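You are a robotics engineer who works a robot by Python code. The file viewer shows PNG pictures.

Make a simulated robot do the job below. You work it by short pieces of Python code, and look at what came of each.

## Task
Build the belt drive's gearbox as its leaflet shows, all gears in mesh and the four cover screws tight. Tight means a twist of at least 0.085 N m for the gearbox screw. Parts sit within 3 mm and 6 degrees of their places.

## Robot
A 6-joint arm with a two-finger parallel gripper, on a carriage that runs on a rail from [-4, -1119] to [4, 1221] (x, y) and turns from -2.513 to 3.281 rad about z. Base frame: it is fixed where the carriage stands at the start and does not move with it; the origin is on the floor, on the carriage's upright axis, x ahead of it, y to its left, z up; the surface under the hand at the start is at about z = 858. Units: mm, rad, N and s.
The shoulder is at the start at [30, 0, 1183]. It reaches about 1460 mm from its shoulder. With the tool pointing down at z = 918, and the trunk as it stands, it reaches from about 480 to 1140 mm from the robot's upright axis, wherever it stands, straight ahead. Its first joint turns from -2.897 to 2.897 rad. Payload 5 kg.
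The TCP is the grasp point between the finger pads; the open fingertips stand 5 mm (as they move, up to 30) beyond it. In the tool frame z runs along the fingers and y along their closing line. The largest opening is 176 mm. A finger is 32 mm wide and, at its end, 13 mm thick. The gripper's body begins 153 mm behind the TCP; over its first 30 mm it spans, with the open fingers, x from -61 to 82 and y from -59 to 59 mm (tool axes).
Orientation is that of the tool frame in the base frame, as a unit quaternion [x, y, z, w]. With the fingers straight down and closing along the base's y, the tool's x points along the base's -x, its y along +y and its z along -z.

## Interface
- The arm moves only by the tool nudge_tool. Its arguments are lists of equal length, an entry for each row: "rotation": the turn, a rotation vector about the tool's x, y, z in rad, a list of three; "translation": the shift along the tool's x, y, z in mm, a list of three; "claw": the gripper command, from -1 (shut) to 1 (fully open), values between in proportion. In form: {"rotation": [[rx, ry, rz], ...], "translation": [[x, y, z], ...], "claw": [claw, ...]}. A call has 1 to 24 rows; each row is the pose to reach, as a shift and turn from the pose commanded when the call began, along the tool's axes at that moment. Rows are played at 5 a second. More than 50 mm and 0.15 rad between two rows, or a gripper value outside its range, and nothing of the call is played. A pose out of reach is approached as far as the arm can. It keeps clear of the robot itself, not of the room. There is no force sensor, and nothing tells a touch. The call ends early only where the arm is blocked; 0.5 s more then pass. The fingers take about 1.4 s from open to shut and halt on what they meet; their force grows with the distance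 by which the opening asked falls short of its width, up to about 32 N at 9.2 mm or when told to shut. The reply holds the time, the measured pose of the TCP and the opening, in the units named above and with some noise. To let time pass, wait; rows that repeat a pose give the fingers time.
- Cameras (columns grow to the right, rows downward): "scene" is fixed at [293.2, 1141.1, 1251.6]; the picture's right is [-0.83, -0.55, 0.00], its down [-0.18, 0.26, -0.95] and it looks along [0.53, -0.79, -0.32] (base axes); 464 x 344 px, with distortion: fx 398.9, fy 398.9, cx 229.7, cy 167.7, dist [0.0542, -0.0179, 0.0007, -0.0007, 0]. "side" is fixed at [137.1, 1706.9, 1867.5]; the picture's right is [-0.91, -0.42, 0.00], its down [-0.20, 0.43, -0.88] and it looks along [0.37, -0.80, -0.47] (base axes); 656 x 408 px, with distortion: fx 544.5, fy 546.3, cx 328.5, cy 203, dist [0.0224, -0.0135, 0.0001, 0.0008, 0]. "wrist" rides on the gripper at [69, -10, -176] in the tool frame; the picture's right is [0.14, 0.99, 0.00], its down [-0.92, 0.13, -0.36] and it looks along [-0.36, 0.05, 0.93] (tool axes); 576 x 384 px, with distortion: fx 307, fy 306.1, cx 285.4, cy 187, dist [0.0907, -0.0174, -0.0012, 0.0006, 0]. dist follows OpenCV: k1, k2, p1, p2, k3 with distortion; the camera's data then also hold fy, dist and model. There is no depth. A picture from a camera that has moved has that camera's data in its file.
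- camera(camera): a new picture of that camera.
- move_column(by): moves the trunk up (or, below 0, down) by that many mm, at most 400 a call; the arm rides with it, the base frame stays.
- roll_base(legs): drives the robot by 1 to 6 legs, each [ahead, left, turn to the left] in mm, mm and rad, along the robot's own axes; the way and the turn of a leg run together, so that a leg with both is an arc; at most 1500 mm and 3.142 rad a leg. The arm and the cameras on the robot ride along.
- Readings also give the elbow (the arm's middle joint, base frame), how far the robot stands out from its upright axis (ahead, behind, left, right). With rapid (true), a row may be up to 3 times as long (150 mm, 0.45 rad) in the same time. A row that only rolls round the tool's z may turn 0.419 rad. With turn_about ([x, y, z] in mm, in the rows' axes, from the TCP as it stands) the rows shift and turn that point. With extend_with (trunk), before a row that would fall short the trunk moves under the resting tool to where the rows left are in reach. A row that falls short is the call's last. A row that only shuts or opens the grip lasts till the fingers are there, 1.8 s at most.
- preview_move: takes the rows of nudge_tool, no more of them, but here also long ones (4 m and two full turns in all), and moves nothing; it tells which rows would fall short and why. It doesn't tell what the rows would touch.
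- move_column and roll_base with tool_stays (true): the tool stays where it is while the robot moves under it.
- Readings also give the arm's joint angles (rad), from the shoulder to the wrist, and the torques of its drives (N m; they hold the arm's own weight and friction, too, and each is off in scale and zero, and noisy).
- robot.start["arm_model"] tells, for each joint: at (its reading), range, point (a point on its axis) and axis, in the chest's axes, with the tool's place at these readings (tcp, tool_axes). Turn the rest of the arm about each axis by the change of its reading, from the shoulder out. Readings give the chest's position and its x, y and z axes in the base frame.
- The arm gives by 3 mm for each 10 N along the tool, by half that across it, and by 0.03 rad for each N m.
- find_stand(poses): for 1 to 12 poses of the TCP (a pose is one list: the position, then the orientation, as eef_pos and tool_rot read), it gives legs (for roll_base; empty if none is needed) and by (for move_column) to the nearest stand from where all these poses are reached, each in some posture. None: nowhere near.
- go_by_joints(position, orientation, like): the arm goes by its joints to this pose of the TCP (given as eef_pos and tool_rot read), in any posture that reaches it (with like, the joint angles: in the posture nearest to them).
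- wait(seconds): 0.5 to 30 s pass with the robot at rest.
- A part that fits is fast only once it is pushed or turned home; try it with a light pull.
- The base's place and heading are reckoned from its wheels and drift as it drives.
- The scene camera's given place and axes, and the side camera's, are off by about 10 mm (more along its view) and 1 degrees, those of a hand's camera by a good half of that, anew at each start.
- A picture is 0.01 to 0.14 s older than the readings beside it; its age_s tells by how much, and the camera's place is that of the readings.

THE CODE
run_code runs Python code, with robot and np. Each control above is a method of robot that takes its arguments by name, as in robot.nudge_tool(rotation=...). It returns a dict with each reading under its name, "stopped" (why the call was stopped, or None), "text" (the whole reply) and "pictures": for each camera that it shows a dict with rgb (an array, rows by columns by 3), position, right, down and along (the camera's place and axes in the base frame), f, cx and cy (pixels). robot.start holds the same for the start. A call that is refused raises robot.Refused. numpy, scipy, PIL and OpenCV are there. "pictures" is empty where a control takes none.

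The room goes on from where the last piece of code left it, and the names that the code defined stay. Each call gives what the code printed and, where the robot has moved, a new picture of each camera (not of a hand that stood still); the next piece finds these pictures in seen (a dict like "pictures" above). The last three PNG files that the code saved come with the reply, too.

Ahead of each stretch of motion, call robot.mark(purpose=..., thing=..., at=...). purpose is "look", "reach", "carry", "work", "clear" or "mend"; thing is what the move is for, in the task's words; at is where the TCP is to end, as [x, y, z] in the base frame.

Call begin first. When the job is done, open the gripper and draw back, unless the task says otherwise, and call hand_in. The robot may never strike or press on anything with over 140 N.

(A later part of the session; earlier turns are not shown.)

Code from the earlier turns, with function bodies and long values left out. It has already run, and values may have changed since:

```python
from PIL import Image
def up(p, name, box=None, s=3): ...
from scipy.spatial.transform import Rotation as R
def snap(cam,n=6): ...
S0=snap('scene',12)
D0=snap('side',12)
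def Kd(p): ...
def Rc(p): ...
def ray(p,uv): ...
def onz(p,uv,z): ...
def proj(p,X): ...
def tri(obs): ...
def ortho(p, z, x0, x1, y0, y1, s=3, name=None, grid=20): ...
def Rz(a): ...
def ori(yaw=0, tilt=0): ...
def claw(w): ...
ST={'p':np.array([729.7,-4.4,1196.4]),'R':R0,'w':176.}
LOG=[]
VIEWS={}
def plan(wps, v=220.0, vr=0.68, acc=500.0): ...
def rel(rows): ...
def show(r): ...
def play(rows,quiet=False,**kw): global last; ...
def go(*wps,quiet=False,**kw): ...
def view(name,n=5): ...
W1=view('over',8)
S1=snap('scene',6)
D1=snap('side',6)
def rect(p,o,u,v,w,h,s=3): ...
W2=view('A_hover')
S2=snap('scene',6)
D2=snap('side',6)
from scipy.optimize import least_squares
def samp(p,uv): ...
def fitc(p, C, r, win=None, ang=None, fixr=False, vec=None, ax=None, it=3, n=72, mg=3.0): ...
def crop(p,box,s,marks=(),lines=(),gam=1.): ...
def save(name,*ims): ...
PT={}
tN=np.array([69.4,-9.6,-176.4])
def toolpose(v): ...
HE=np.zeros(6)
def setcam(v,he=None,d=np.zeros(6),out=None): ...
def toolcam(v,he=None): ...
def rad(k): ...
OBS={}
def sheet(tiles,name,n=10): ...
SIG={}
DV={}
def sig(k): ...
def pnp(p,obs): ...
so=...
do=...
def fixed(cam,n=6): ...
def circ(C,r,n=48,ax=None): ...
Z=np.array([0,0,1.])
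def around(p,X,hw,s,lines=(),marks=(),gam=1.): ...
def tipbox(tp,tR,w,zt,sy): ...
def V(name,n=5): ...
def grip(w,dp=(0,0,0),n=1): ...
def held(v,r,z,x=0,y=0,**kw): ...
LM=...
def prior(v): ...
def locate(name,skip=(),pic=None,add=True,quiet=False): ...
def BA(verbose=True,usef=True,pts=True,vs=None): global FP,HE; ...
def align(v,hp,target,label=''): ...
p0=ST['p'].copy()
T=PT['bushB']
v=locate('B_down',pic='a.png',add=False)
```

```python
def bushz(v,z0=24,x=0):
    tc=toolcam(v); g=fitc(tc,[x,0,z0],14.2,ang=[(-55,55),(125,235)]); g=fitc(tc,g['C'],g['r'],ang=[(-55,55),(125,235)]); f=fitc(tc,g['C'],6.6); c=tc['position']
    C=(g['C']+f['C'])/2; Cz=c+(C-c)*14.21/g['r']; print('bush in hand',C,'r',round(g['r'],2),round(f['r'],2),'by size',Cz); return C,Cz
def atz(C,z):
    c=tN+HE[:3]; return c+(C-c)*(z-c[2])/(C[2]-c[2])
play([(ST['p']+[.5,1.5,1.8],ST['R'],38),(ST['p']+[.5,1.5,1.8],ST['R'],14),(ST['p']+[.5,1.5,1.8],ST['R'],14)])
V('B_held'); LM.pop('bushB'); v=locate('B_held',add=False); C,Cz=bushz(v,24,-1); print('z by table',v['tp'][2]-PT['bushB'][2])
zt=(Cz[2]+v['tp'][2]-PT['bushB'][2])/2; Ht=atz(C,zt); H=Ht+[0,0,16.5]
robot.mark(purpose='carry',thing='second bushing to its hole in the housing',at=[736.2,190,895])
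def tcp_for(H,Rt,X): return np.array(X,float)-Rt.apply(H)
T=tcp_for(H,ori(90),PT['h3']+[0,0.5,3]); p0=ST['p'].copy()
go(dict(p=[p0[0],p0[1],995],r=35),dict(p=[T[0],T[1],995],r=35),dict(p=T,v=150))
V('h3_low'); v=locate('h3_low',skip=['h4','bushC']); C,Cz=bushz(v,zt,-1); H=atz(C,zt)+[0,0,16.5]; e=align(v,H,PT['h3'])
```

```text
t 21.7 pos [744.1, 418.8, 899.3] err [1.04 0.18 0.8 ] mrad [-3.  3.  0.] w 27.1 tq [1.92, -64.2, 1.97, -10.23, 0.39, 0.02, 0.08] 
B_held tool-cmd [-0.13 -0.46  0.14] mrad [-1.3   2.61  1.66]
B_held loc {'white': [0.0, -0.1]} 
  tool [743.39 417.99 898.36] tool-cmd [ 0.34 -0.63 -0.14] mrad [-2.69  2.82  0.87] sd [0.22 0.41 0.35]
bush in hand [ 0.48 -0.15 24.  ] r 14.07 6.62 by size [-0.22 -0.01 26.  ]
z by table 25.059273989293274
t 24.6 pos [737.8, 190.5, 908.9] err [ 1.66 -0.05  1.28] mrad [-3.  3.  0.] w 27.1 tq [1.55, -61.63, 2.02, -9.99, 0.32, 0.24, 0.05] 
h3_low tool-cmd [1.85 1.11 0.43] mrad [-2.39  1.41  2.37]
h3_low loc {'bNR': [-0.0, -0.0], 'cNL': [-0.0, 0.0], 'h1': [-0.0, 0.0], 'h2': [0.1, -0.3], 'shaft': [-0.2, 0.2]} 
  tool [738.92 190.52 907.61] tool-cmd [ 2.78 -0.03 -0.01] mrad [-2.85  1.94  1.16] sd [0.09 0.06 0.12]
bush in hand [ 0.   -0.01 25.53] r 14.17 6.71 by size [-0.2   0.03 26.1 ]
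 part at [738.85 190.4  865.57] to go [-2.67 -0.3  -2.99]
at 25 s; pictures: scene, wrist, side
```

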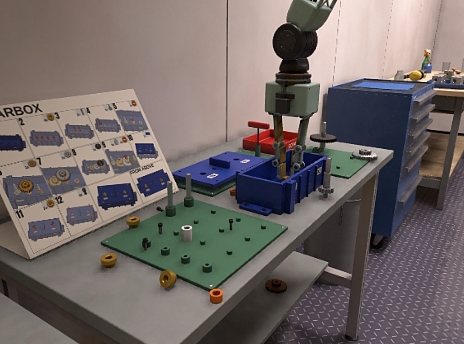

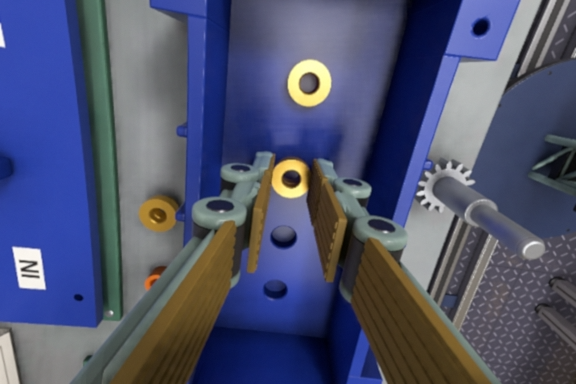

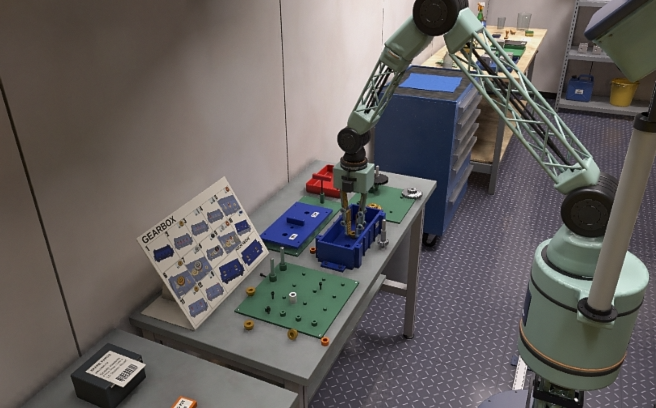

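```python
go(dict(p=ST['p']+[e[0],e[1],-1],v=20))
V('h3_low2'); v=locate('h3_low2',skip=['h4','bushC']); e=align(v,H,PT['h3'])
f=fitc(v,PT['h4']+8.6*Z,14.2); g=fitc(v,PT['h4']+8.6*Z,6.6); print('seated first',f['C'],f['r'],g['C'],g['r'],PT['h4'])
```

```text
t 25.1 pos [733.1, 189.5, 908.4] err [-0.37 -0.75  1.78] mrad [-3.  0.  3.] w 27.1 tq [2.37, -61.6, 1.89, -10.86, 0.18, 0.22, 0.11] 
h3_low2 tool-cmd [1.58 0.77 1.75] mrad [-2.2   1.78 -0.98]
h3_low2 loc {'cNL': [-0.0, 0.1], 'h1': [-0.0, 0.0], 'h2': [0.1, -0.4], 'shaft': [-0.8, -0.0]} 
  tool [735.14 189.67 907.29] tool-cmd [ 1.66 -0.58  0.68] mrad [-2.64  0.19  0.9 ] sd [0.14 0.16 0.2 ]
 part at [735.14 189.56 865.26] to go [ 1.04  0.54 -2.68]
seated first [736.   127.67 871.16] 14.124653423116857 [736.08 127.64 871.16] 6.707248089358399 [736.01 127.6  862.56]
at 25 s; pictures: scene, wrist, side
```

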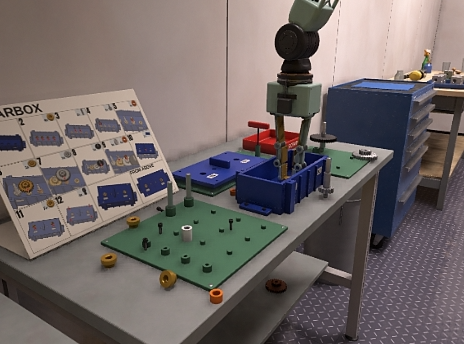

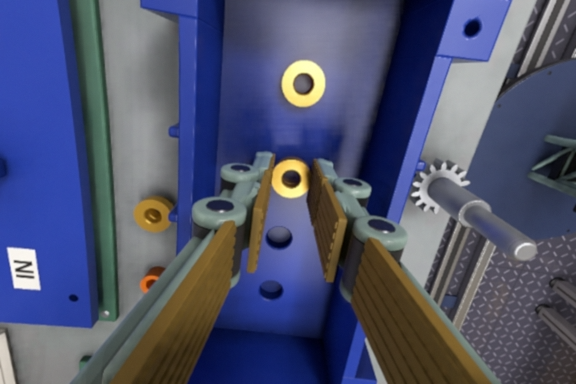

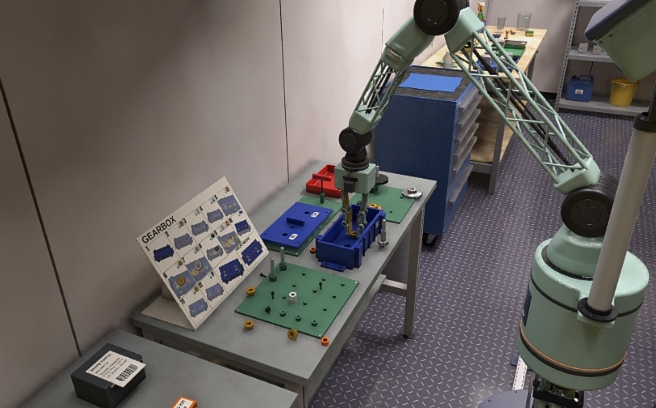

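```python
PT['b4']=PT['h4']+[0,0,8.6]; LM['b4']=14.15; LM.pop('h4'); LM.pop('shaft'); SIG['b4']=.2
LM['bushC']=6.25
go(dict(p=ST['p']+[e[0],e[1],-1.5],v=10,r=0),dict(p=ST['p']+[e[0],e[1],-14],v=22))
V('h3_in'); v=locate('h3_in',skip=['bushC'],add=False); C,Cz=bushz(v,zt,-1); e=align(v,atz(C,zt),PT['h3'])
```

```text
t 26.2 pos [735.9, 189.8, 896.7] err [ 1.39 -1.    4.08] mrad [-1. -1.  3.] w 27.1 tq [1.19, -55.05, 2.46, -6.14, 0.49, 0.94, 0.14] 
h3_in tool-cmd [ 0.08 -1.78  3.99] mrad [-2.63 -1.39  2.25]
h3_in loc {'cNL': [-0.0, -0.0], 'h1': [-0.0, 0.1], 'h2': [0.1, -0.3], 'b4': [-0.1, 0.2]} 
  tool [735.68 190.05 896.42] tool-cmd [ 1.17 -0.75  3.8 ] mrad [-1.86 -1.57  2.25] sd [0.09 0.12 0.21]
bush in hand [-0.13  0.01 25.53] r 14.18 6.67 by size [-0.27  0.04 25.96]
 part at [735.71 190.13 870.89] to go [ 0.47 -0.02 -8.3 ]
at 26 s; pictures: scene, wrist, side
```

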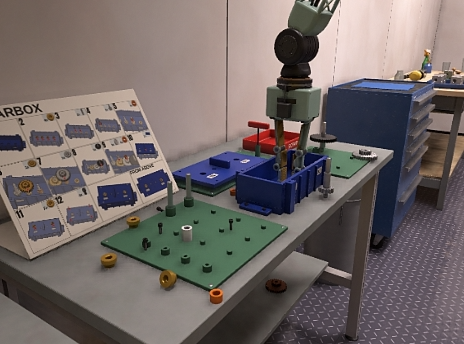

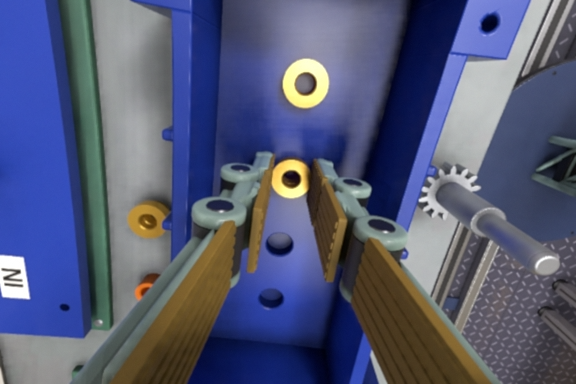

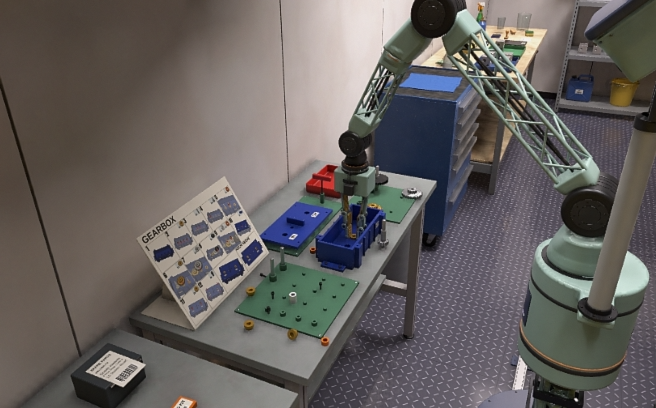

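```python
def u6(u): return np.array(u)/6+[90,160]-.5
def u8(u): return np.array(u)/8+[225,230]-.5
pnp(S0,so); pnp(D0,do)
for q,src in((S1,S0),(S2,S0),(D1,D0),(D2,D0)):
    for k in('position','right','down','along'): q[k]=src[k]
Bd=VIEWS['B_down']
print('D',tri([(S0,u6((260,354))),(D0,u8((207,480))),(Bd,(65.5,367.5))]))
print('ax1',tri([(S0,u6((590,86))),(D0,u8((458,143))),(Bd,(9,251)),(W1,np.array([989,580])/2.5-.5)]))
print('ax2',tri([(S0,u6((477,132))),(D0,u8((378,229))),(Bd,(25,355))]))
print('or2',tri([(S0,u6((758,796))),(D0,u8((801,878)))]))
print('or1',tri([(D0,u8((703,152))),(W1,np.array([775,452])/2.5-.5),(VIEWS['h3_in'],(147.5,293))]))
print('F face',tri([(S0,(165.2,278.3)),(D0,(291.3,334))]))
print('sc1',tri([(S0,u6((846,358))),(D0,u8((765,421))),(Bd,(305,286))]))
print('sc2',tri([(S0,u6((421,381))),(D0,u8((381,496)))]))
print('sc3',tri([(S0,u6((331,472))),(D0,u8((346,616))),(W2,np.array([1275,812])/2.5-.5)]))
```

```text
[-2.23 -2.35  1.5  -7.26  9.3   8.69] [-0.1 -0.2  0.2  0.2 -0.3  0.3  0.1 -0.1  0.2 -0.3  0.1 -0.  -0.1 -0.   0.1  0.   0.2 -0.2  0.  -0.1 -0.1 -0.   0.1  0.4 -0.3  0.2 -0.   0. ]
[-5.64 -0.28  0.94  4.74 -7.07 -1.57] [ 0.2 -0.1 -0.2 -0.1 -0.3  0.2  0.  -0.1  0.1 -0.1  0.2 -0.   0.1  0.  -0.1 -0.1  0.  -0.3  0.  -0.2 -0.4  0.5 -0.3  0.   0.   0.1  0.1  0.   0.2
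  0.1]
D (array([902.11, 603.46, 873.27]), [0.04, 1.15, 1.19])
ax1 (array([876.3 , 447.77, 936.51]), [0.49, 0.32, 0.38, 0.15])
ax2 (array([875.98, 513.46, 936.85]), [0.82, 1.06, 0.38])
or2 (array([612.05, 697.35, 861.47]), [0.01, 0.01])
or1 (array([837.25, 309.29, 860.82]), [0.48, 0.79, 0.32])
F face (array([702.02, 717.74, 863.74]), [0.04, 0.04])
sc1 (array([720.59, 495.09, 879.98]), [0.39, 0.34, 0.17])
sc2 (array([831.81, 593.72, 879.07]), [0.6, 0.6])
sc3 (array([806.97, 660.36, 880.03]), [0.74, 0.85, 1.56])
at 26 s; pictures: none, as the robot has not moved
```

```python
PT['b3']=PT['h3']+[0,0,8.6]; LM['b3']=14.15; LM.pop('h3'); SIG['b3']=.2
PT['bushD']=np.array([902.1,603.5,873.3])
robot.mark(purpose='clear',thing='second bushing',at=[735,190,990])
grip(38,(0,0,3))
robot.mark(purpose='reach',thing='third bushing',at=[902,603.5,897.5])
p0=ST['p'].copy(); T=PT['bushD']+[-.5,.6,0]
go(dict(p=[p0[0],p0[1],995],r=35),dict(p=[T[0],T[1],995],w=40,r=35),dict(p=T+[0,0,38],v=150,r=0),dict(p=T+[0,0,24],v=40))
V('D_down'); v=locate('D_down',pic='a.png',add=False); C,Cz=bushz(v)
```

```text
t 26.9 pos [734.4, 189.6, 896.5] err [-0.11 -1.2   0.88] mrad [-1. -1.  3.] w 38.6 tq [1.71, -61.41, 2.27, -9.71, 0.26, 0.22, 0.08] 
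t 31.2 pos [900.4, 604.2, 898.7] err [-1.2  0.1  1.4] mrad [-4.  1.  0.] w 39.5 tq [1.54, -78.08, 2.37, -15.44, 0.39, 0.07, 0.06] 
D_down tool-cmd [-0.39  0.03  0.7 ] mrad [-4.5   0.83 -2.24]
D_down loc {'s2': [0.1, -0.0], 's3': [-0.2, -0.2], 'white': [0.1, -0.0]} 
  tool [900.45 602.6  898.14] tool-cmd [-1.15 -1.5   0.84] mrad [-4.97  1.05 -0.19] sd [0.25 0.19 0.33]
bush in hand [-2.67 -0.29 24.  ] r 14.16 6.62 by size [-2.91 -0.25 24.65]
at 31 s; pictures: scene, wrist, side, a.png
```

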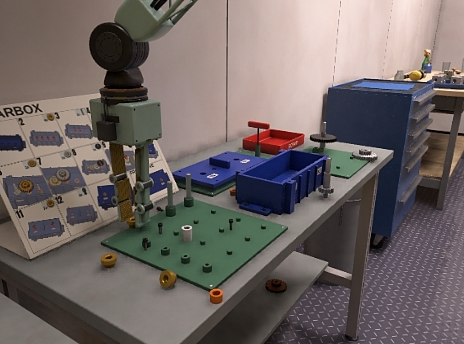

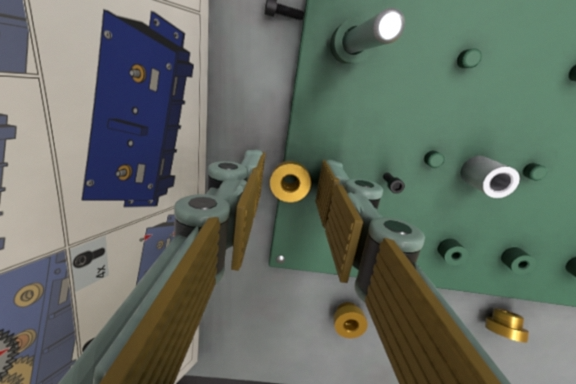

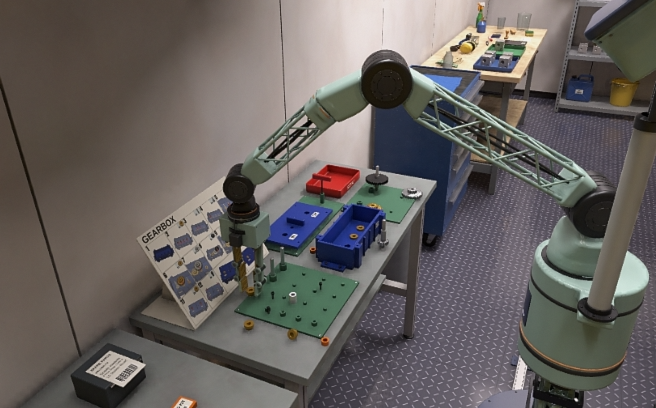

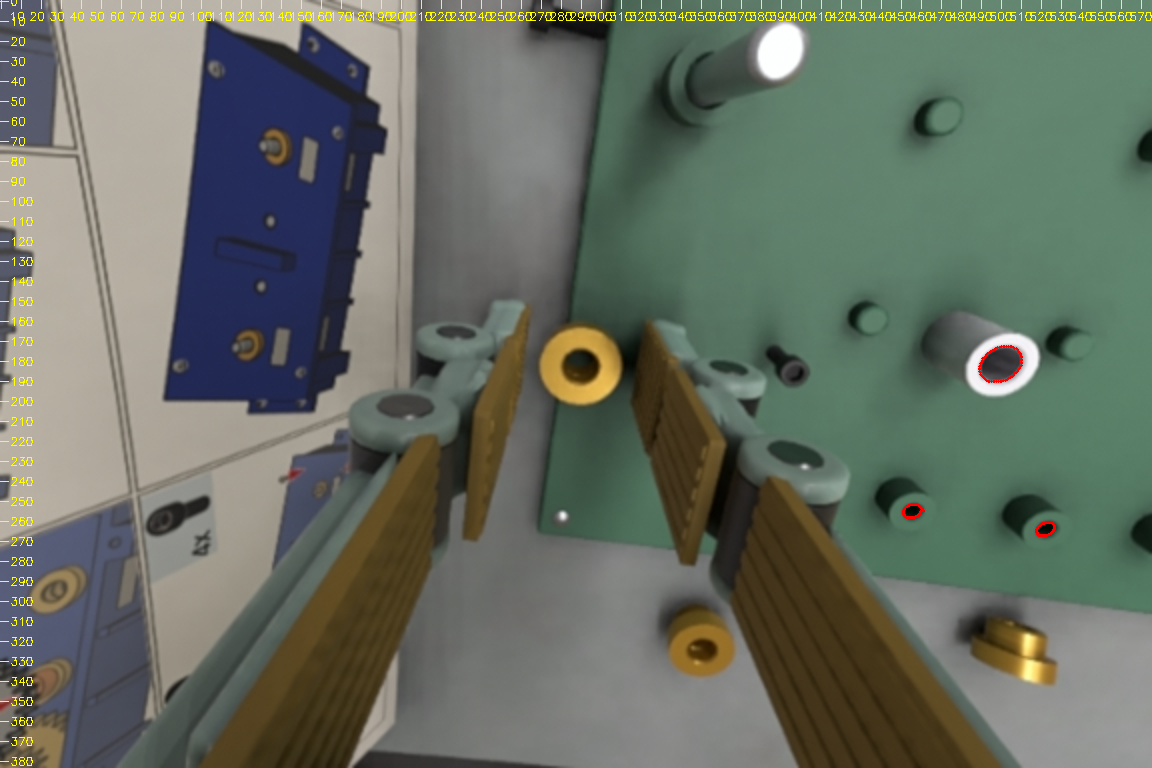

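```python
play([(ST['p']+[0,2,0],ST['R'],14),(ST['p']+[0,2,0],ST['R'],14)])
V('D_held'); v=locate('D_held',add=False); C,Cz=bushz(v,24,-1); print('z by table',v['tp'][2]-PT['bushD'][2])
zt=(Cz[2]+v['tp'][2]-PT['bushD'][2])/2; Ht=atz(C,zt); H=Ht+[0,0,16.5]
robot.mark(purpose='carry',thing='third bushing to its hole in the housing',at=[736.4,247.6,895])
T=tcp_for(H,ori(90),PT['h2']+[-1,0.6,2.5]); p0=ST['p'].copy()
go(dict(p=[p0[0],p0[1],1005],r=35),dict(p=[T[0],T[1],1005],r=35),dict(p=T+[0,0,14],v=150,r=0),dict(p=T,v=35))
V('h2_low'); v=locate('h2_low',skip=['h2','bushC']); C,Cz=bushz(v,zt,-1); H=atz(C,zt)+[0,0,16.5]; e=align(v,H,PT['h2'])
```

```text
t 31.9 pos [901.1, 606.5, 898.1] err [-0.5  0.4  0.8] mrad [-4.  1.  0.] w 27.1 tq [2.6, -79.28, 2.25, -15.95, 0.32, 0.16, -0.06] 
D_held tool-cmd [-0.25  0.46  0.18] mrad [-4.8   1.25 -1.01]
D_held loc {'s2': [0.0, 0.0], 's3': [-0.1, -0.0], 'white': [0.1, -0.1]} 
  tool [900.73 605.57 898.16] tool-cmd [-0.87 -0.53  0.86] mrad [-4.72  1.68 -0.21] sd [0.25 0.19 0.33]
bush in hand [ 0.37 -0.13 24.  ] r 14.08 6.56 by size [-0.29  0.   25.91]
z by table 24.859990876519646
t 36.0 pos [733.2, 246.1, 909.9] err [-2.15 -1.98  2.93] mrad [-4.  1.  0.] w 27.1 tq [1.89, -61.19, 2.43, -10.19, 0.2, 0.15, 0.05] 
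h2_low tool-cmd [-3.55 -0.6   1.98] mrad [-3.57 -0.13 -1.21]
h2_low loc {'cNL': [-0.0, 0.0], 'h1': [0.1, -0.2], 'b3': [-0.5, 0.0]} 
  tool [733.44 246.43 908.9 ] tool-cmd [-1.91 -1.65  1.93] mrad [-4.18  0.3   0.44] sd [0.13 0.12 0.23]
bush in hand [-0.01  0.01 25.38] r 14.19 6.73 by size [-0.1   0.03 25.65]
 part at [733.42 246.27 867.01] to go [ 2.97  1.32 -4.43]
at 36 s; pictures: scene, wrist, side
```

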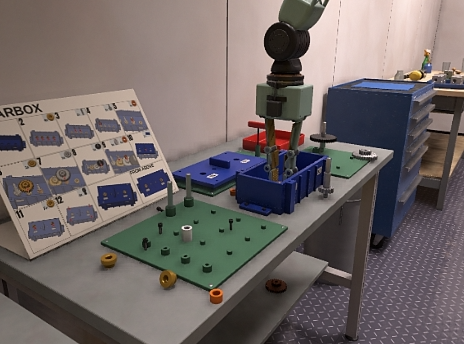

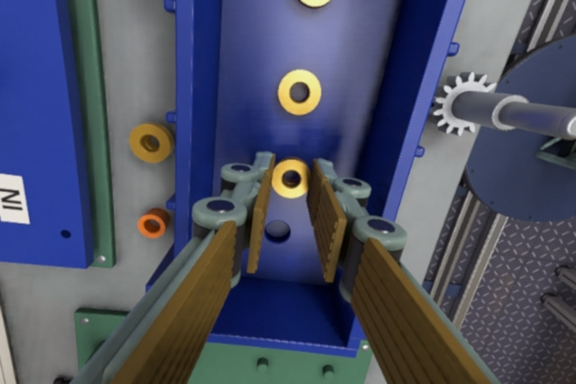

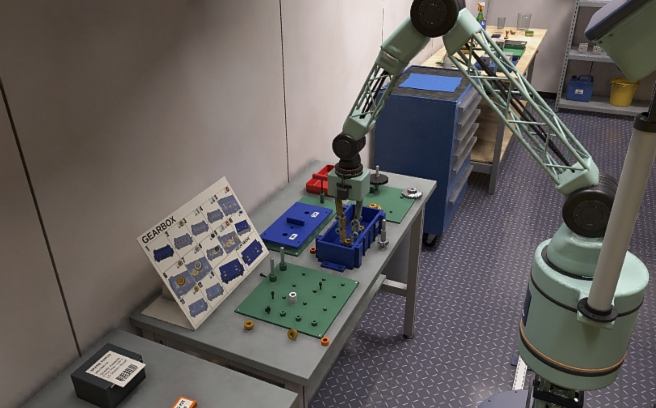

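```python
go(dict(p=ST['p']+[2.0,.7,-1.5],v=10))
V('h2_low2'); v=locate('h2_low2',skip=['h2','bushC']); e=align(v,H,PT['h2'])
for s_,r_ in LOG[-8:]: print(r_['time_s'],r_['joint angles'],r_['chest position'],r_['chest axes'],r_['trunk travel left (down, up)'])
```

```text
t 36.7 pos [735.8, 249.1, 905.7] err [-1.55  0.32  0.23] mrad [-4.  1.  0.] w 27.1 tq [2.28, -61.94, 2.68, -9.68, 0.36, 0.18, 0.03] 
h2_low2 tool-cmd [-2.25 -0.23  0.36] mrad [-4.26  2.77  0.17]
h2_low2 loc {'cNL': [-0.1, 0.0], 'h1': [0.2, -0.1], 'b3': [-0.2, 0.0]} 
  tool [736.37 248.42 905.75] tool-cmd [-0.99 -0.36  0.27] mrad [-4.3   1.52  0.8 ] sd [0.11 0.11 0.22]
 part at [736.29 248.25 863.86] to go [ 0.1  -0.66 -1.27]
24.6 [0.098, 0.717, 0.0, 1.963, -0.005, 0.463, -1.656] [1.5, 254.4, 1183.7] [[1.0, 0.0078, 0.0001], [-0.0078, 1.0, 0.0], [-0.0001, 0.0, 1.0]] [-150.0, 200.0]
25.1 [0.099, 0.716, 0.0, 1.972, -0.003, 0.454, -1.66] [1.6, 254.4, 1183.7] [[1.0, 0.0078, 0.0], [-0.0078, 1.0, 0.0], [0.0, 0.0, 1.0]] [-150.0, 200.0]
26.2 [0.098, 0.731, 0.0, 1.974, -0.003, 0.435, -1.66] [1.4, 254.4, 1183.8] [[1.0, 0.0079, 0.0002], [-0.0079, 1.0, 0.0], [-0.0002, 0.0, 1.0]] [-150.0, 200.0]
26.9 [0.099, 0.73, 0.0, 1.977, -0.003, 0.431, -1.66] [1.6, 254.4, 1183.7] [[1.0, 0.0078, 0.0], [-0.0078, 1.0, 0.0], [0.0, 0.0, 1.0]] [-150.0, 200.0]
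31.2 [-0.374, 0.967, 0.0, 1.344, -0.003, 0.833, -1.185] [1.5, 254.3, 1183.7] [[1.0, 0.0078, 0.0001], [-0.0078, 1.0, 0.0001], [-0.0001, -0.0001, 1.0]] [-150.0, 200.0]
31.9 [-0.377, 0.969, 0.0, 1.34, -0.005, 0.836, -1.183] [1.6, 254.4, 1183.7] [[1.0, 0.0079, 0.0], [-0.0079, 1.0, 0.0], [0.0, 0.0, 1.0]] [-150.0, 200.0]
36.0 [0.017, 0.709, 0.0, 1.983, -0.009, 0.449, -1.573] [1.5, 254.4, 1183.7] [[1.0, 0.0079, 0.0001], [-0.0079, 1.0, 0.0], [-0.0001, 0.0, 1.0]] [-150.0, 200.0]
36.7 [0.014, 0.716, 0.0, 1.976, -0.009, 0.45, -1.569] [1.7, 254.4, 1183.7] [[1.0, 0.0079, -0.0001], [-0.0079, 1.0, 0.0], [0.0001, 0.0, 1.0]] [-150.0, 200.0]
at 37 s; pictures: scene, wrist, side
```

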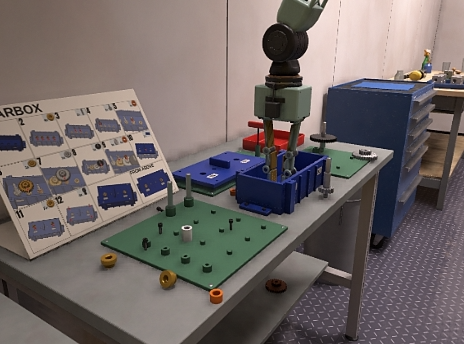

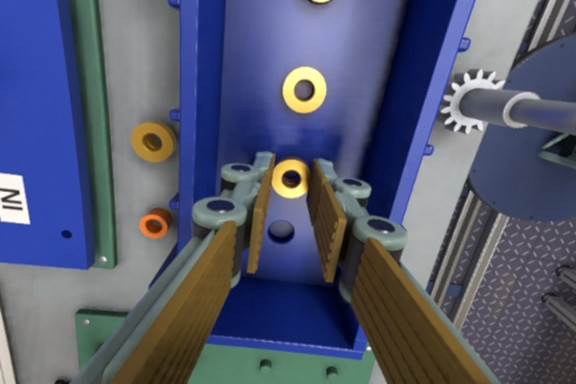

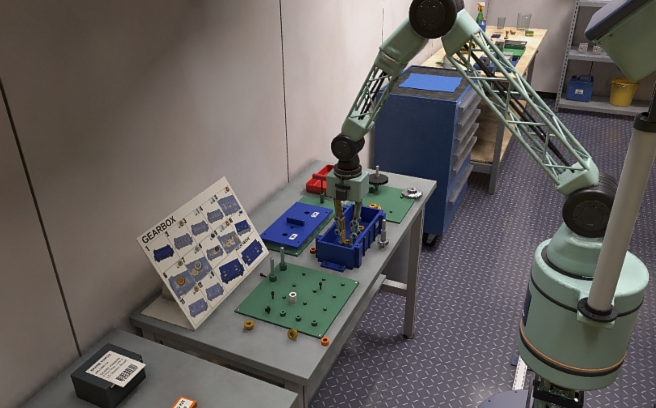

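```python
go(dict(p=ST['p']+[0,-.4,-12.5],v=20))
V('h2_in'); v=locate('h2_in',skip=['h2','bushC'],add=False); C,Cz=bushz(v,zt,-1); e=align(v,atz(C,zt),PT['h2'])
```

```text
t 37.8 pos [737.1, 247.8, 895.7] err [-0.25 -0.58  2.73] mrad [-4.  1.  0.] w 27.1 tq [3.87, -58.32, 2.43, -10.41, -0.13, -0.86, 0.02] 
h2_in tool-cmd [-0.57 -0.35  3.27] mrad [-5.53  2.69 -0.89]
h2_in loc {'cNL': [-0.0, -0.0], 'h1': [0.3, -0.0], 'b3': [-0.2, 0.1]} 
  tool [737.19 247.99 895.71] tool-cmd [-0.17 -0.39  2.74] mrad [-4.92  2.09  0.25] sd [0.11 0.11 0.21]
bush in hand [-0.05  0.06 25.38] r 14.21 6.7 by size [-0.07  0.06 25.43]
 part at [737.07 247.91 870.33] to go [-0.69 -0.33 -7.74]
at 38 s; pictures: scene, wrist, side
```

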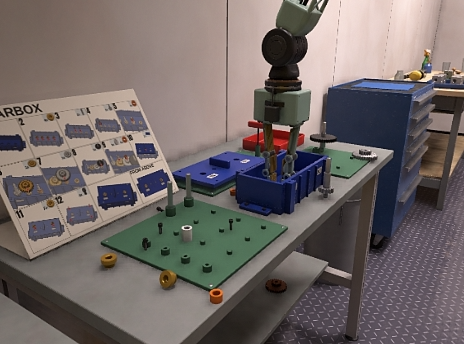

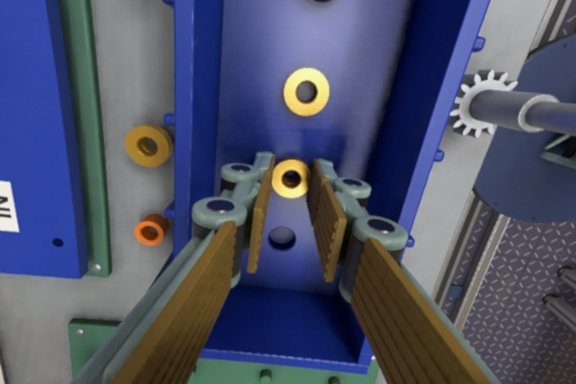

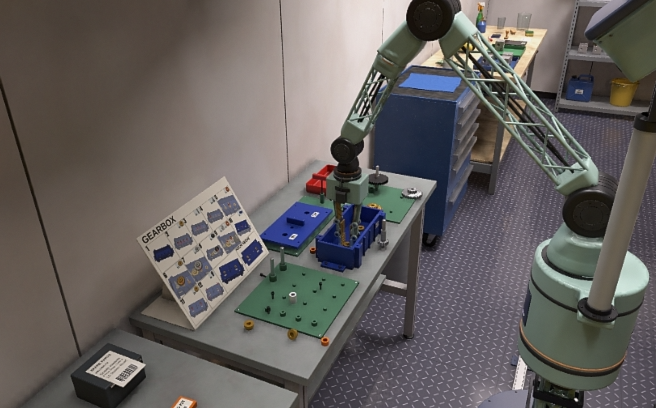

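```python
PT['b2']=PT['h2']+[0,0,8.3]; LM['b2']=14.15; LM.pop('h2'); SIG['b2']=.3; SIG['b3']=.3;SIG['b4']=.3
robot.mark(purpose='clear',thing='third bushing',at=[737,248,990])
grip(38,(0,0,2.5))
def fixrot(d): ST['R']=R.from_rotvec(np.array(d)/1000.)*ST['R']
fixrot([-4,1.3,0])
robot.mark(purpose='reach',thing='fourth bushing',at=[831,729,890])
p0=ST['p'].copy(); T=PT['bushE']+[.5,1.5,0]
go(dict(p=[p0[0],p0[1],985],R=ori(90),r=35),dict(p=[T[0],T[1],975],w=40,r=35),dict(p=T+[0,0,38],v=150,r=0),dict(p=T+[0,0,24],v=40))
V('E_down'); v=locate('E_down',pic='a.png',add=False); C,Cz=bushz(v)
```

```text
t 38.6 pos [737.2, 247.5, 896.3] err [-0.15 -0.88  0.83] mrad [-4.  1. -1.] w 38.3 tq [1.04, -62.02, 2.29, -9.48, 0.23, 0.08, 0.03] 
t 42.8 pos [831.1, 730.9, 890.2] err [-0.54  0.56  0.48] mrad [4. 1. 6.] w 39.6 tq [2.03, -78.92, 1.69, -15.36, 0.47, 0.17, 0.01] 
E_down tool-cmd [-1.85  0.77  0.05] mrad [3.72 1.55 4.9 ]
E_down loc {'s2': [-0.1, 0.1], 's3': [1.0, -0.4], 's4': [-0.0, 0.2], 'bushE': [-0.2, -0.1]} 
  tool [829.96 731.14 890.03] tool-cmd [-1.68  0.8   0.3 ] mrad [3.94 1.48 5.1 ] sd [0.13 0.09 0.27]
bush in hand [ 2.44 -1.06 24.  ] r 14.06 6.64 by size [ 1.74 -0.93 26.08]
at 43 s; pictures: scene, wrist, side, a.png
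```

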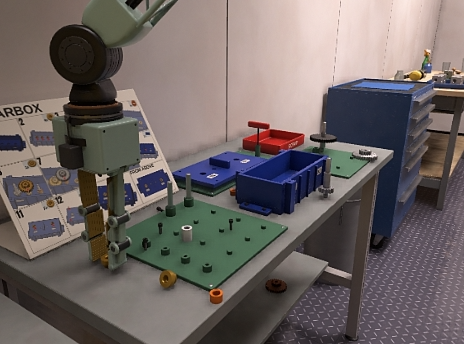

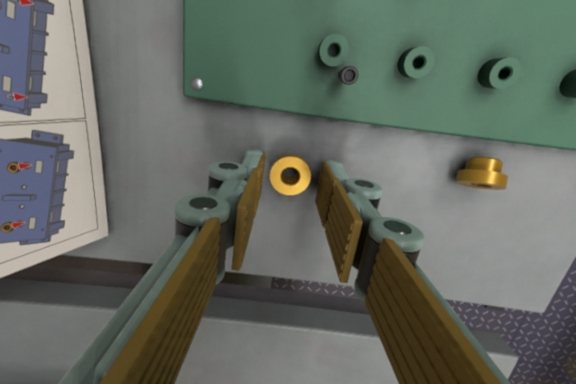

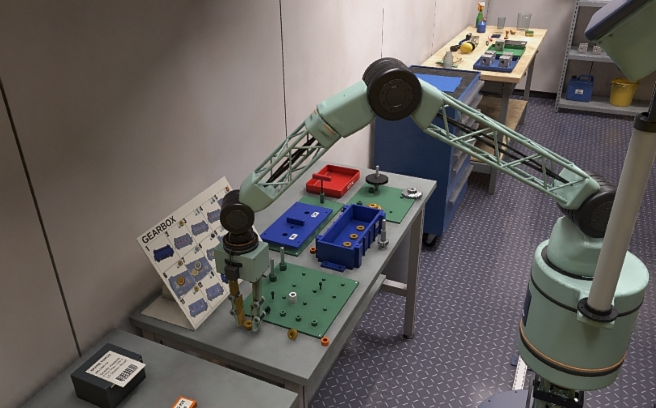

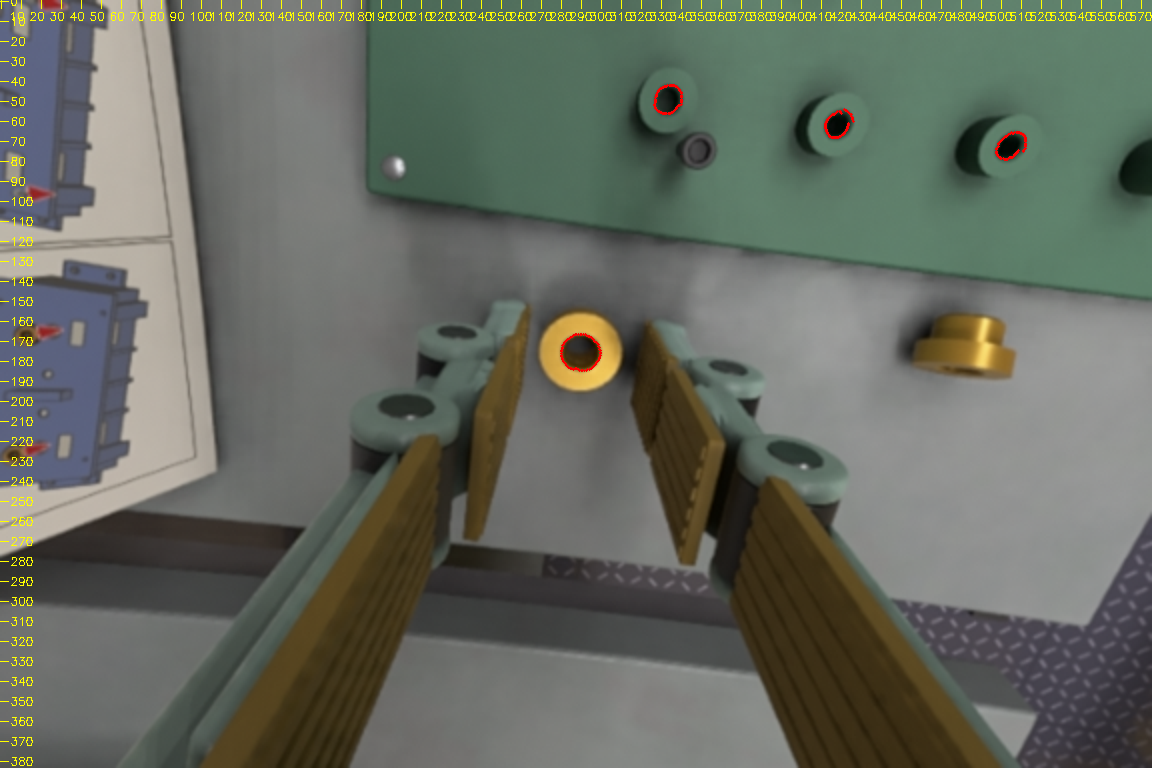

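```python
fixrot([3.5,0,0])
play([(ST['p']+[0,-1,-.8],ST['R'],14),(ST['p']+[0,-1,-.8],ST['R'],14)])
LM.pop('bushE')
V('E_held'); v=locate('E_held',add=False); C,Cz=bushz(v,24,0); print('z by table',v['tp'][2]-PT['bushE'][2])
zt=(Cz[2]+v['tp'][2]-PT['bushE'][2])/2; Ht=atz(C,zt); H=Ht+[0,0,16.3]
robot.mark(purpose='carry',thing='fourth bushing to the IN hole of the housing',at=[736.6,300,895])
T=tcp_for(H,ori(90),PT['h1']+[.3,0.2,2.5]); p0=ST['p'].copy()
go(dict(p=[p0[0],p0[1],975],r=40),dict(p=[T[0],T[1],1000],R=ori(90),r=30),dict(p=T+[0,0,14],v=150,r=0),dict(p=T,v=35))
V('h1_low'); v=locate('h1_low',skip=['h1','bushC'],pic='a.png'); C,Cz=bushz(v,zt,-1); H=atz(C,zt)+[0,0,16.3]; e=align(v,H,PT['h1'])
```

```text
t 43.4 pos [830.2, 729.8, 889.6] err [-1.44  0.46  0.68] mrad [4. 1. 6.] w 26.5 tq [2.09, -78.05, 2.23, -15.65, 0.26, 0.06, 0.06] 
E_held tool-cmd [-0.58  1.62  2.64] mrad [4.4  0.53 3.52]
E_held loc {'s3': [0.0, -0.0]} 
  tool [830.3  729.59 890.75] tool-cmd [-1.34  0.25  1.82] mrad [3.8  1.07 4.72] sd [0.23 0.12 0.47]
bush in hand [ 1.23 -0.16 24.  ] r 14.05 6.59 by size [ 0.43 -0.01 26.32]
z by table 25.024097481964077
t 47.7 pos [737.6, 299.3, 910.1] err [ 0.8  -1.62  3.06] mrad [1. 1. 4.] w 26.5 tq [1.98, -60.92, 1.68, -10.38, 0.4, 0.31, -0.09] 
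h1_low tool-cmd [ 0.69 -0.86  3.14] mrad [1.11 0.86 3.61]
h1_low loc {'cNL': [0.0, -0.0], 'b2': [-0.2, -0.0]} 
  tool [737.87 299.28 909.72] tool-cmd [ 1.07 -1.63  2.68] mrad [1.18 1.37 3.89] sd [0.17 0.16 0.28]
bush in hand [ 0.7   0.04 25.67] r 14.23 6.73 by size [ 0.79  0.02 25.42]
 part at [737.78 298.63 867.75] to go [-1.22  1.43 -5.18]
at 48 s; pictures: scene, wrist, side, a.png
```

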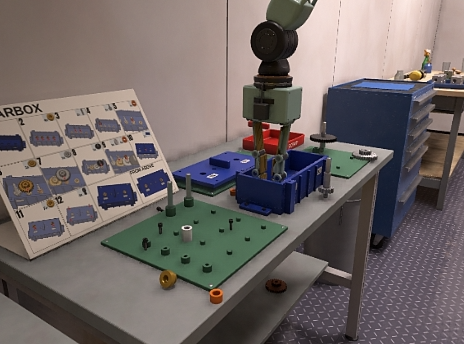

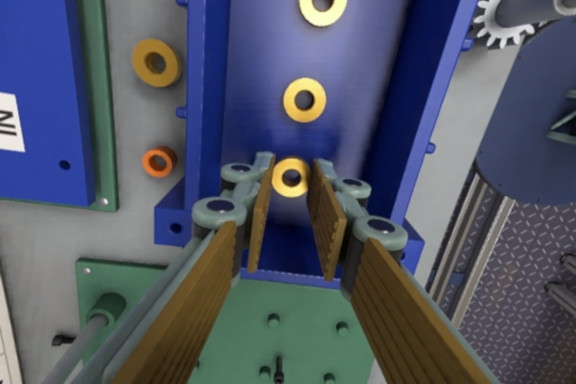

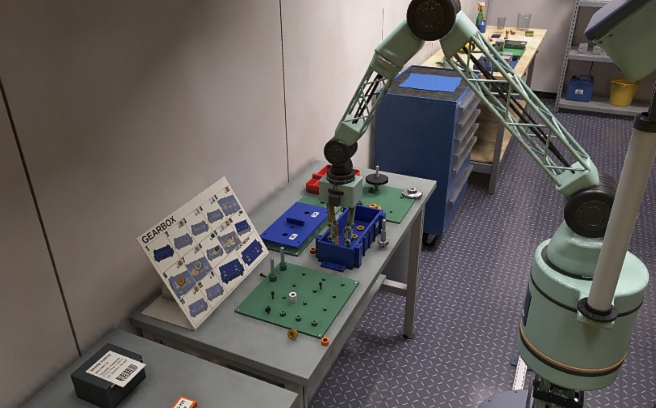

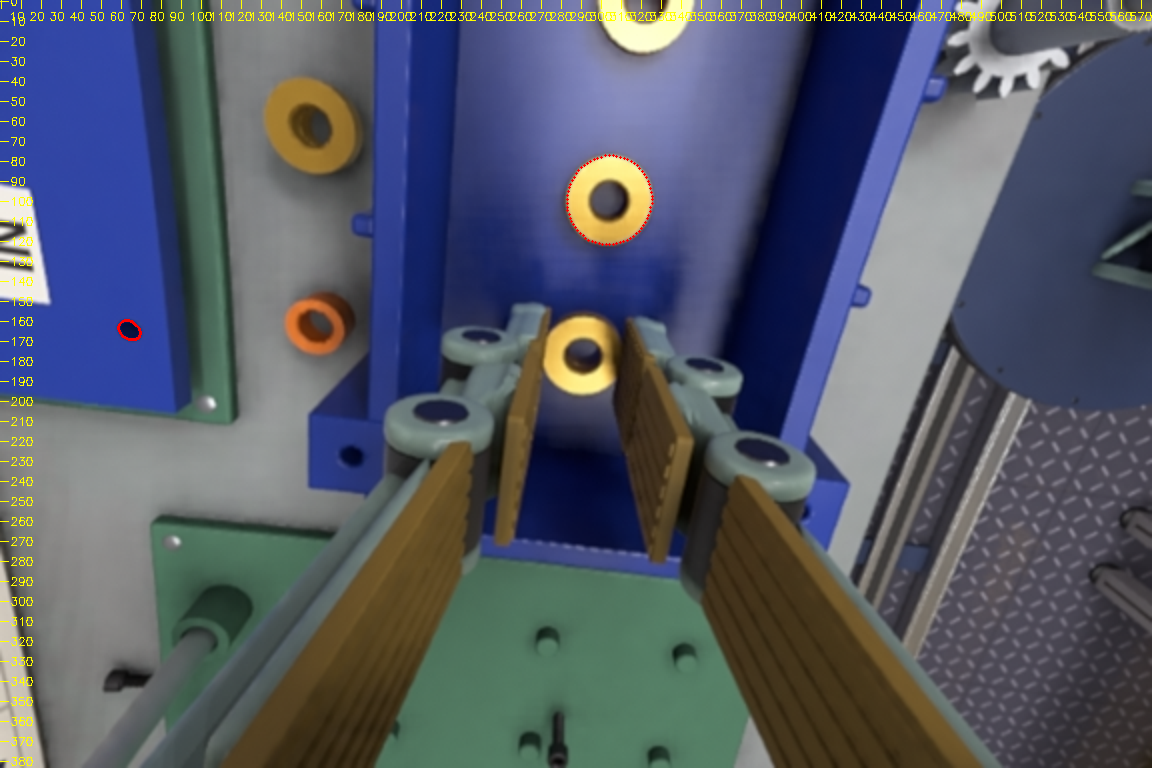

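```python
RT={k:1.1 for k in('bNR','bNL','bFR','bFL')}
def locate(name,skip=(),pic=None,add=False,quiet=False):
    v=VIEWS[name]; m,sd=prior(v); sd=sd*np.array([1.25]*3+[1]*3); d=m.copy(); setcam(v,None,d)
    for rnd in range(2):
        ob={};F={}
        for k,r in LM.items():
            if k in skip: continue
            if (PT[k]-v['position'])@v['along']<50: continue
            uv=proj(v,circ(PT[k],r+1.5,8))
            if uv.min()<1 or uv[:,0].max()>574 or uv[:,1].max()>382: continue
            mmpx=np.linalg.norm(PT[k]-v['position'])/v['f']
            f=fitc(v,PT[k],r,mg=2.,win=max(2.2*mmpx,2.2) if rnd==0 else None,it=4)
            if f is None or abs(f['r']-r)>RT.get(k,.55+.04*r) or f['mad']>max(.17*mmpx,.16 if k in RT else 0) or f['n']<50 or np.linalg.norm(f['C']-PT[k])>(3. if rnd==0 else 1.1): continue
            ob[k]=f['uv'];F[k]=f
        b={a:v[a] for a in('f','fy','cx','cy','dist')}
        def fn(x):
            c=setcam(v,None,x,b)
            if not ob: return (x-m)/sd
            z=((proj(c,[PT[k] for k in ob])-np.array(list(ob.values())))/np.array([sig(k) for k in ob])[:,None]).ravel()
            return np.r_[np.sign(z)*np.sqrt(4*np.log1p(z*z/4)),(x-m)/sd]
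        s=least_squares(fn,d); d=s.x; setcam(v,None,d)
    DV[name]=d; v['ob']=ob
    if add: OBS[name]=ob
    J=s.jac; cov=np.linalg.inv(J.T@J)
    if not quiet: print(name,'loc',{k:(proj(v,PT[k])[0]-u).round(1).tolist() for k,u in ob.items()},'\n  tool',v['tp'],'tool-cmd',v['tp']-v['cmd']['p'],'mrad',(R.from_matrix(v['tR'])*v['cmd']['R'].inv()).as_rotvec()*1000,'sd',np.sqrt(np.diag(cov))[:3])
    if pic: Image.fromarray(crop(v,(0,0,576,384),2,[(f['E'],(255,0,0)) for f in F.values()])).save(pic)
    return v
for k in RT: SIG[k]=.3
def L(name,**kw):
    view(name); return locate(name,**kw)
v=locate('h1_low',skip=['h1']); e=align(v,H,PT['h1'])
go(dict(p=ST['p']+[.55*e[0],.55*e[1],-2],v=10))
v=L('h1_low2',skip=['h1']); e=align(v,H,PT['h1'])
if np.hypot(*e[:2])<1:
    go(dict(p=ST['p']+[.6*e[0],.6*e[1],e[2]-8-2.5],v=20))
    v=L('h1_in',skip=['h1']); C,Cz=bushz(v,zt,0); e=align(v,atz(C,zt),PT['h1'])
```

```text
h1_low loc {'bFL': [-0.3, -0.2], 'cNL': [0.1, 0.0], 'b2': [0.0, -0.0]} 
  tool [738.02 299.29 909.6 ] tool-cmd [ 1.21 -1.63  2.56] mrad [1.38 1.77 3.97] sd [0.14 0.15 0.27]
 part at [737.91 298.64 867.63] to go [-1.35  1.42 -5.06]
t 48.1 pos [737.5, 300.0, 907.7] err [ 1.44 -1.7   2.66] mrad [1. 1. 4.] w 26.5 tq [1.66, -63.18, 2.34, -10.44, 0.32, 0.22, -0.04] 
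h1_low2 loc {'bFL': [-0.1, -0.0], 'cNL': [-0.0, -0.0], 'b2': [0.2, 0.1]} 
  tool [737.19 299.83 907.4 ] tool-cmd [ 1.13 -1.87  2.36] mrad [0.12 0.85 4.25] sd [0.14 0.15 0.27]
 part at [737.12 299.13 865.43] to go [-0.57  0.93 -2.86]
at 48 s; pictures: scene, wrist, side
```

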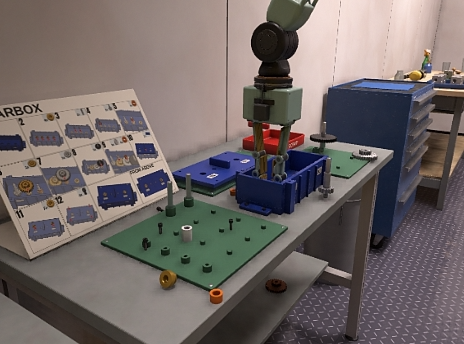

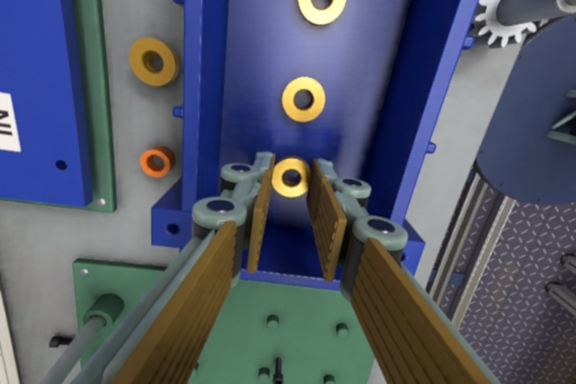

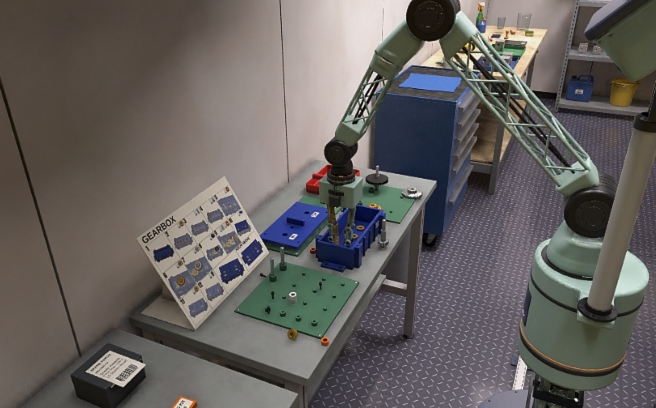

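```python
go(dict(p=ST['p']+[.8*e[0],.8*e[1],-1.5],v=12,r=0),dict(p=ST['p']+[.8*e[0],.8*e[1],e[2]-8-2.5],v=20))
v=L('h1_in',skip=['h1']); C,Cz=bushz(v,zt,0); e=align(v,atz(C,zt),PT['h1'])
# axles
def linefit(p,A,B,r,n=30,win=None):
    # silhouette of a cylinder A-B: gives the plane offsets (left, right) in mm at n stations
    A=np.array(A,float);B=np.array(B,float); ax=(B-A)/np.linalg.norm(B-A); out=[]
    for t in np.linspace(0,1,n):
        X=A+(B-A)*t; d=X-p['position']; mm=np.linalg.norm(d)/p['f']; nrm=np.cross(ax,d); nrm/=np.linalg.norm(nrm); w=win or 2.5*mm; o=[]
        for sg in(-1,1):
            s=sg*r+np.linspace(-w,w,41); I=samp(p,proj(p,X+s[:,None]*nrm)); g=np.linalg.norm(np.gradient(I,s,axis=0),axis=1); j=np.clip(np.argmax(g),1,39)
            o.append(s[j]+.5*(g[j-1]-g[j+1])/(g[j-1]-2*g[j]+g[j+1]-1e-9)*(s[1]-s[0]))
        out.append(o)
    return np.array(out),nrm
Bd=locate('B_down',quiet=True); Dd=locate('D_down',quiet=True)
PT['ax1']=np.array([876.3,447.8,936.5]); PT['ax2']=np.array([876,513.2,936.5])
for nm,vv,k in(('Bd',Bd,'ax1'),('Bd',Bd,'ax2'),('W2',W2,'ax1'),('W2',W2,'ax2'),('Dd',Dd,'ax2')):
    o,nr=linefit(vv,PT[k]-50*Z,PT[k]-(25 if nm=='W2' else 10)*Z,5.2,8); print(nm,k,'dia',np.median(o[:,1]-o[:,0]).round(2),'off',o.mean(1),nr)
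save('a.png',crop(Dd,(320,0,420,75),8),crop(Bd,(0,165,130,370),4))
```

```text
t 49.1 pos [736.7, 301.6, 896.5] err [ 1.1  -0.84  4.82] mrad [1. 1. 4.] w 26.5 tq [1.2, -56.45, 2.11, -7.97, 0.24, -0.2, 0.1] 
h1_in loc {'bNL': [-0.2, -0.2], 'bFL': [-0.1, 0.3], 'cNL': [-0.0, 0.0], 'bushC': [0.1, -0.4], 'b2': [0.5, -0.1]} 
  tool [736.81 301.13 896.62] tool-cmd [ 1.21 -1.31  4.93] mrad [2.04 0.57 3.8 ] sd [0.1  0.11 0.17]
bush in hand [ 0.67  0.04 25.67] r 14.24 6.68 by size [ 0.81  0.01 25.26]
 part at [736.76 300.52 870.94] to go [-0.21 -0.46 -8.37]
Bd ax1 dia 11.73 off [ 0.19 -1.77  0.09  0.21  0.12  0.15  0.25  0.16] [-0.65  0.76  0.  ]
Bd ax2 dia 11.41 off [-0.68 -1.36 -0.72 -0.71 -0.67 -0.67 -0.43 -0.44] [-0.82  0.58  0.  ]
W2 ax1 dia 11.46 off [0.34 0.37 0.47 0.37 0.4  0.3  0.46 0.31] [-0.27  0.96  0.  ]
W2 ax2 dia 11.69 off [-0.35 -0.37 -0.39 -0.36 -0.37 -0.39 -0.45 -0.48] [-0.43  0.9   0.  ]
Dd ax2 dia 11.96 off [ 0.19  0.11  0.18  0.17  0.18  0.18  0.15 -0.01] [ 0.47 -0.88  0.  ]
at 49 s; pictures: scene, wrist, side, a.png
```

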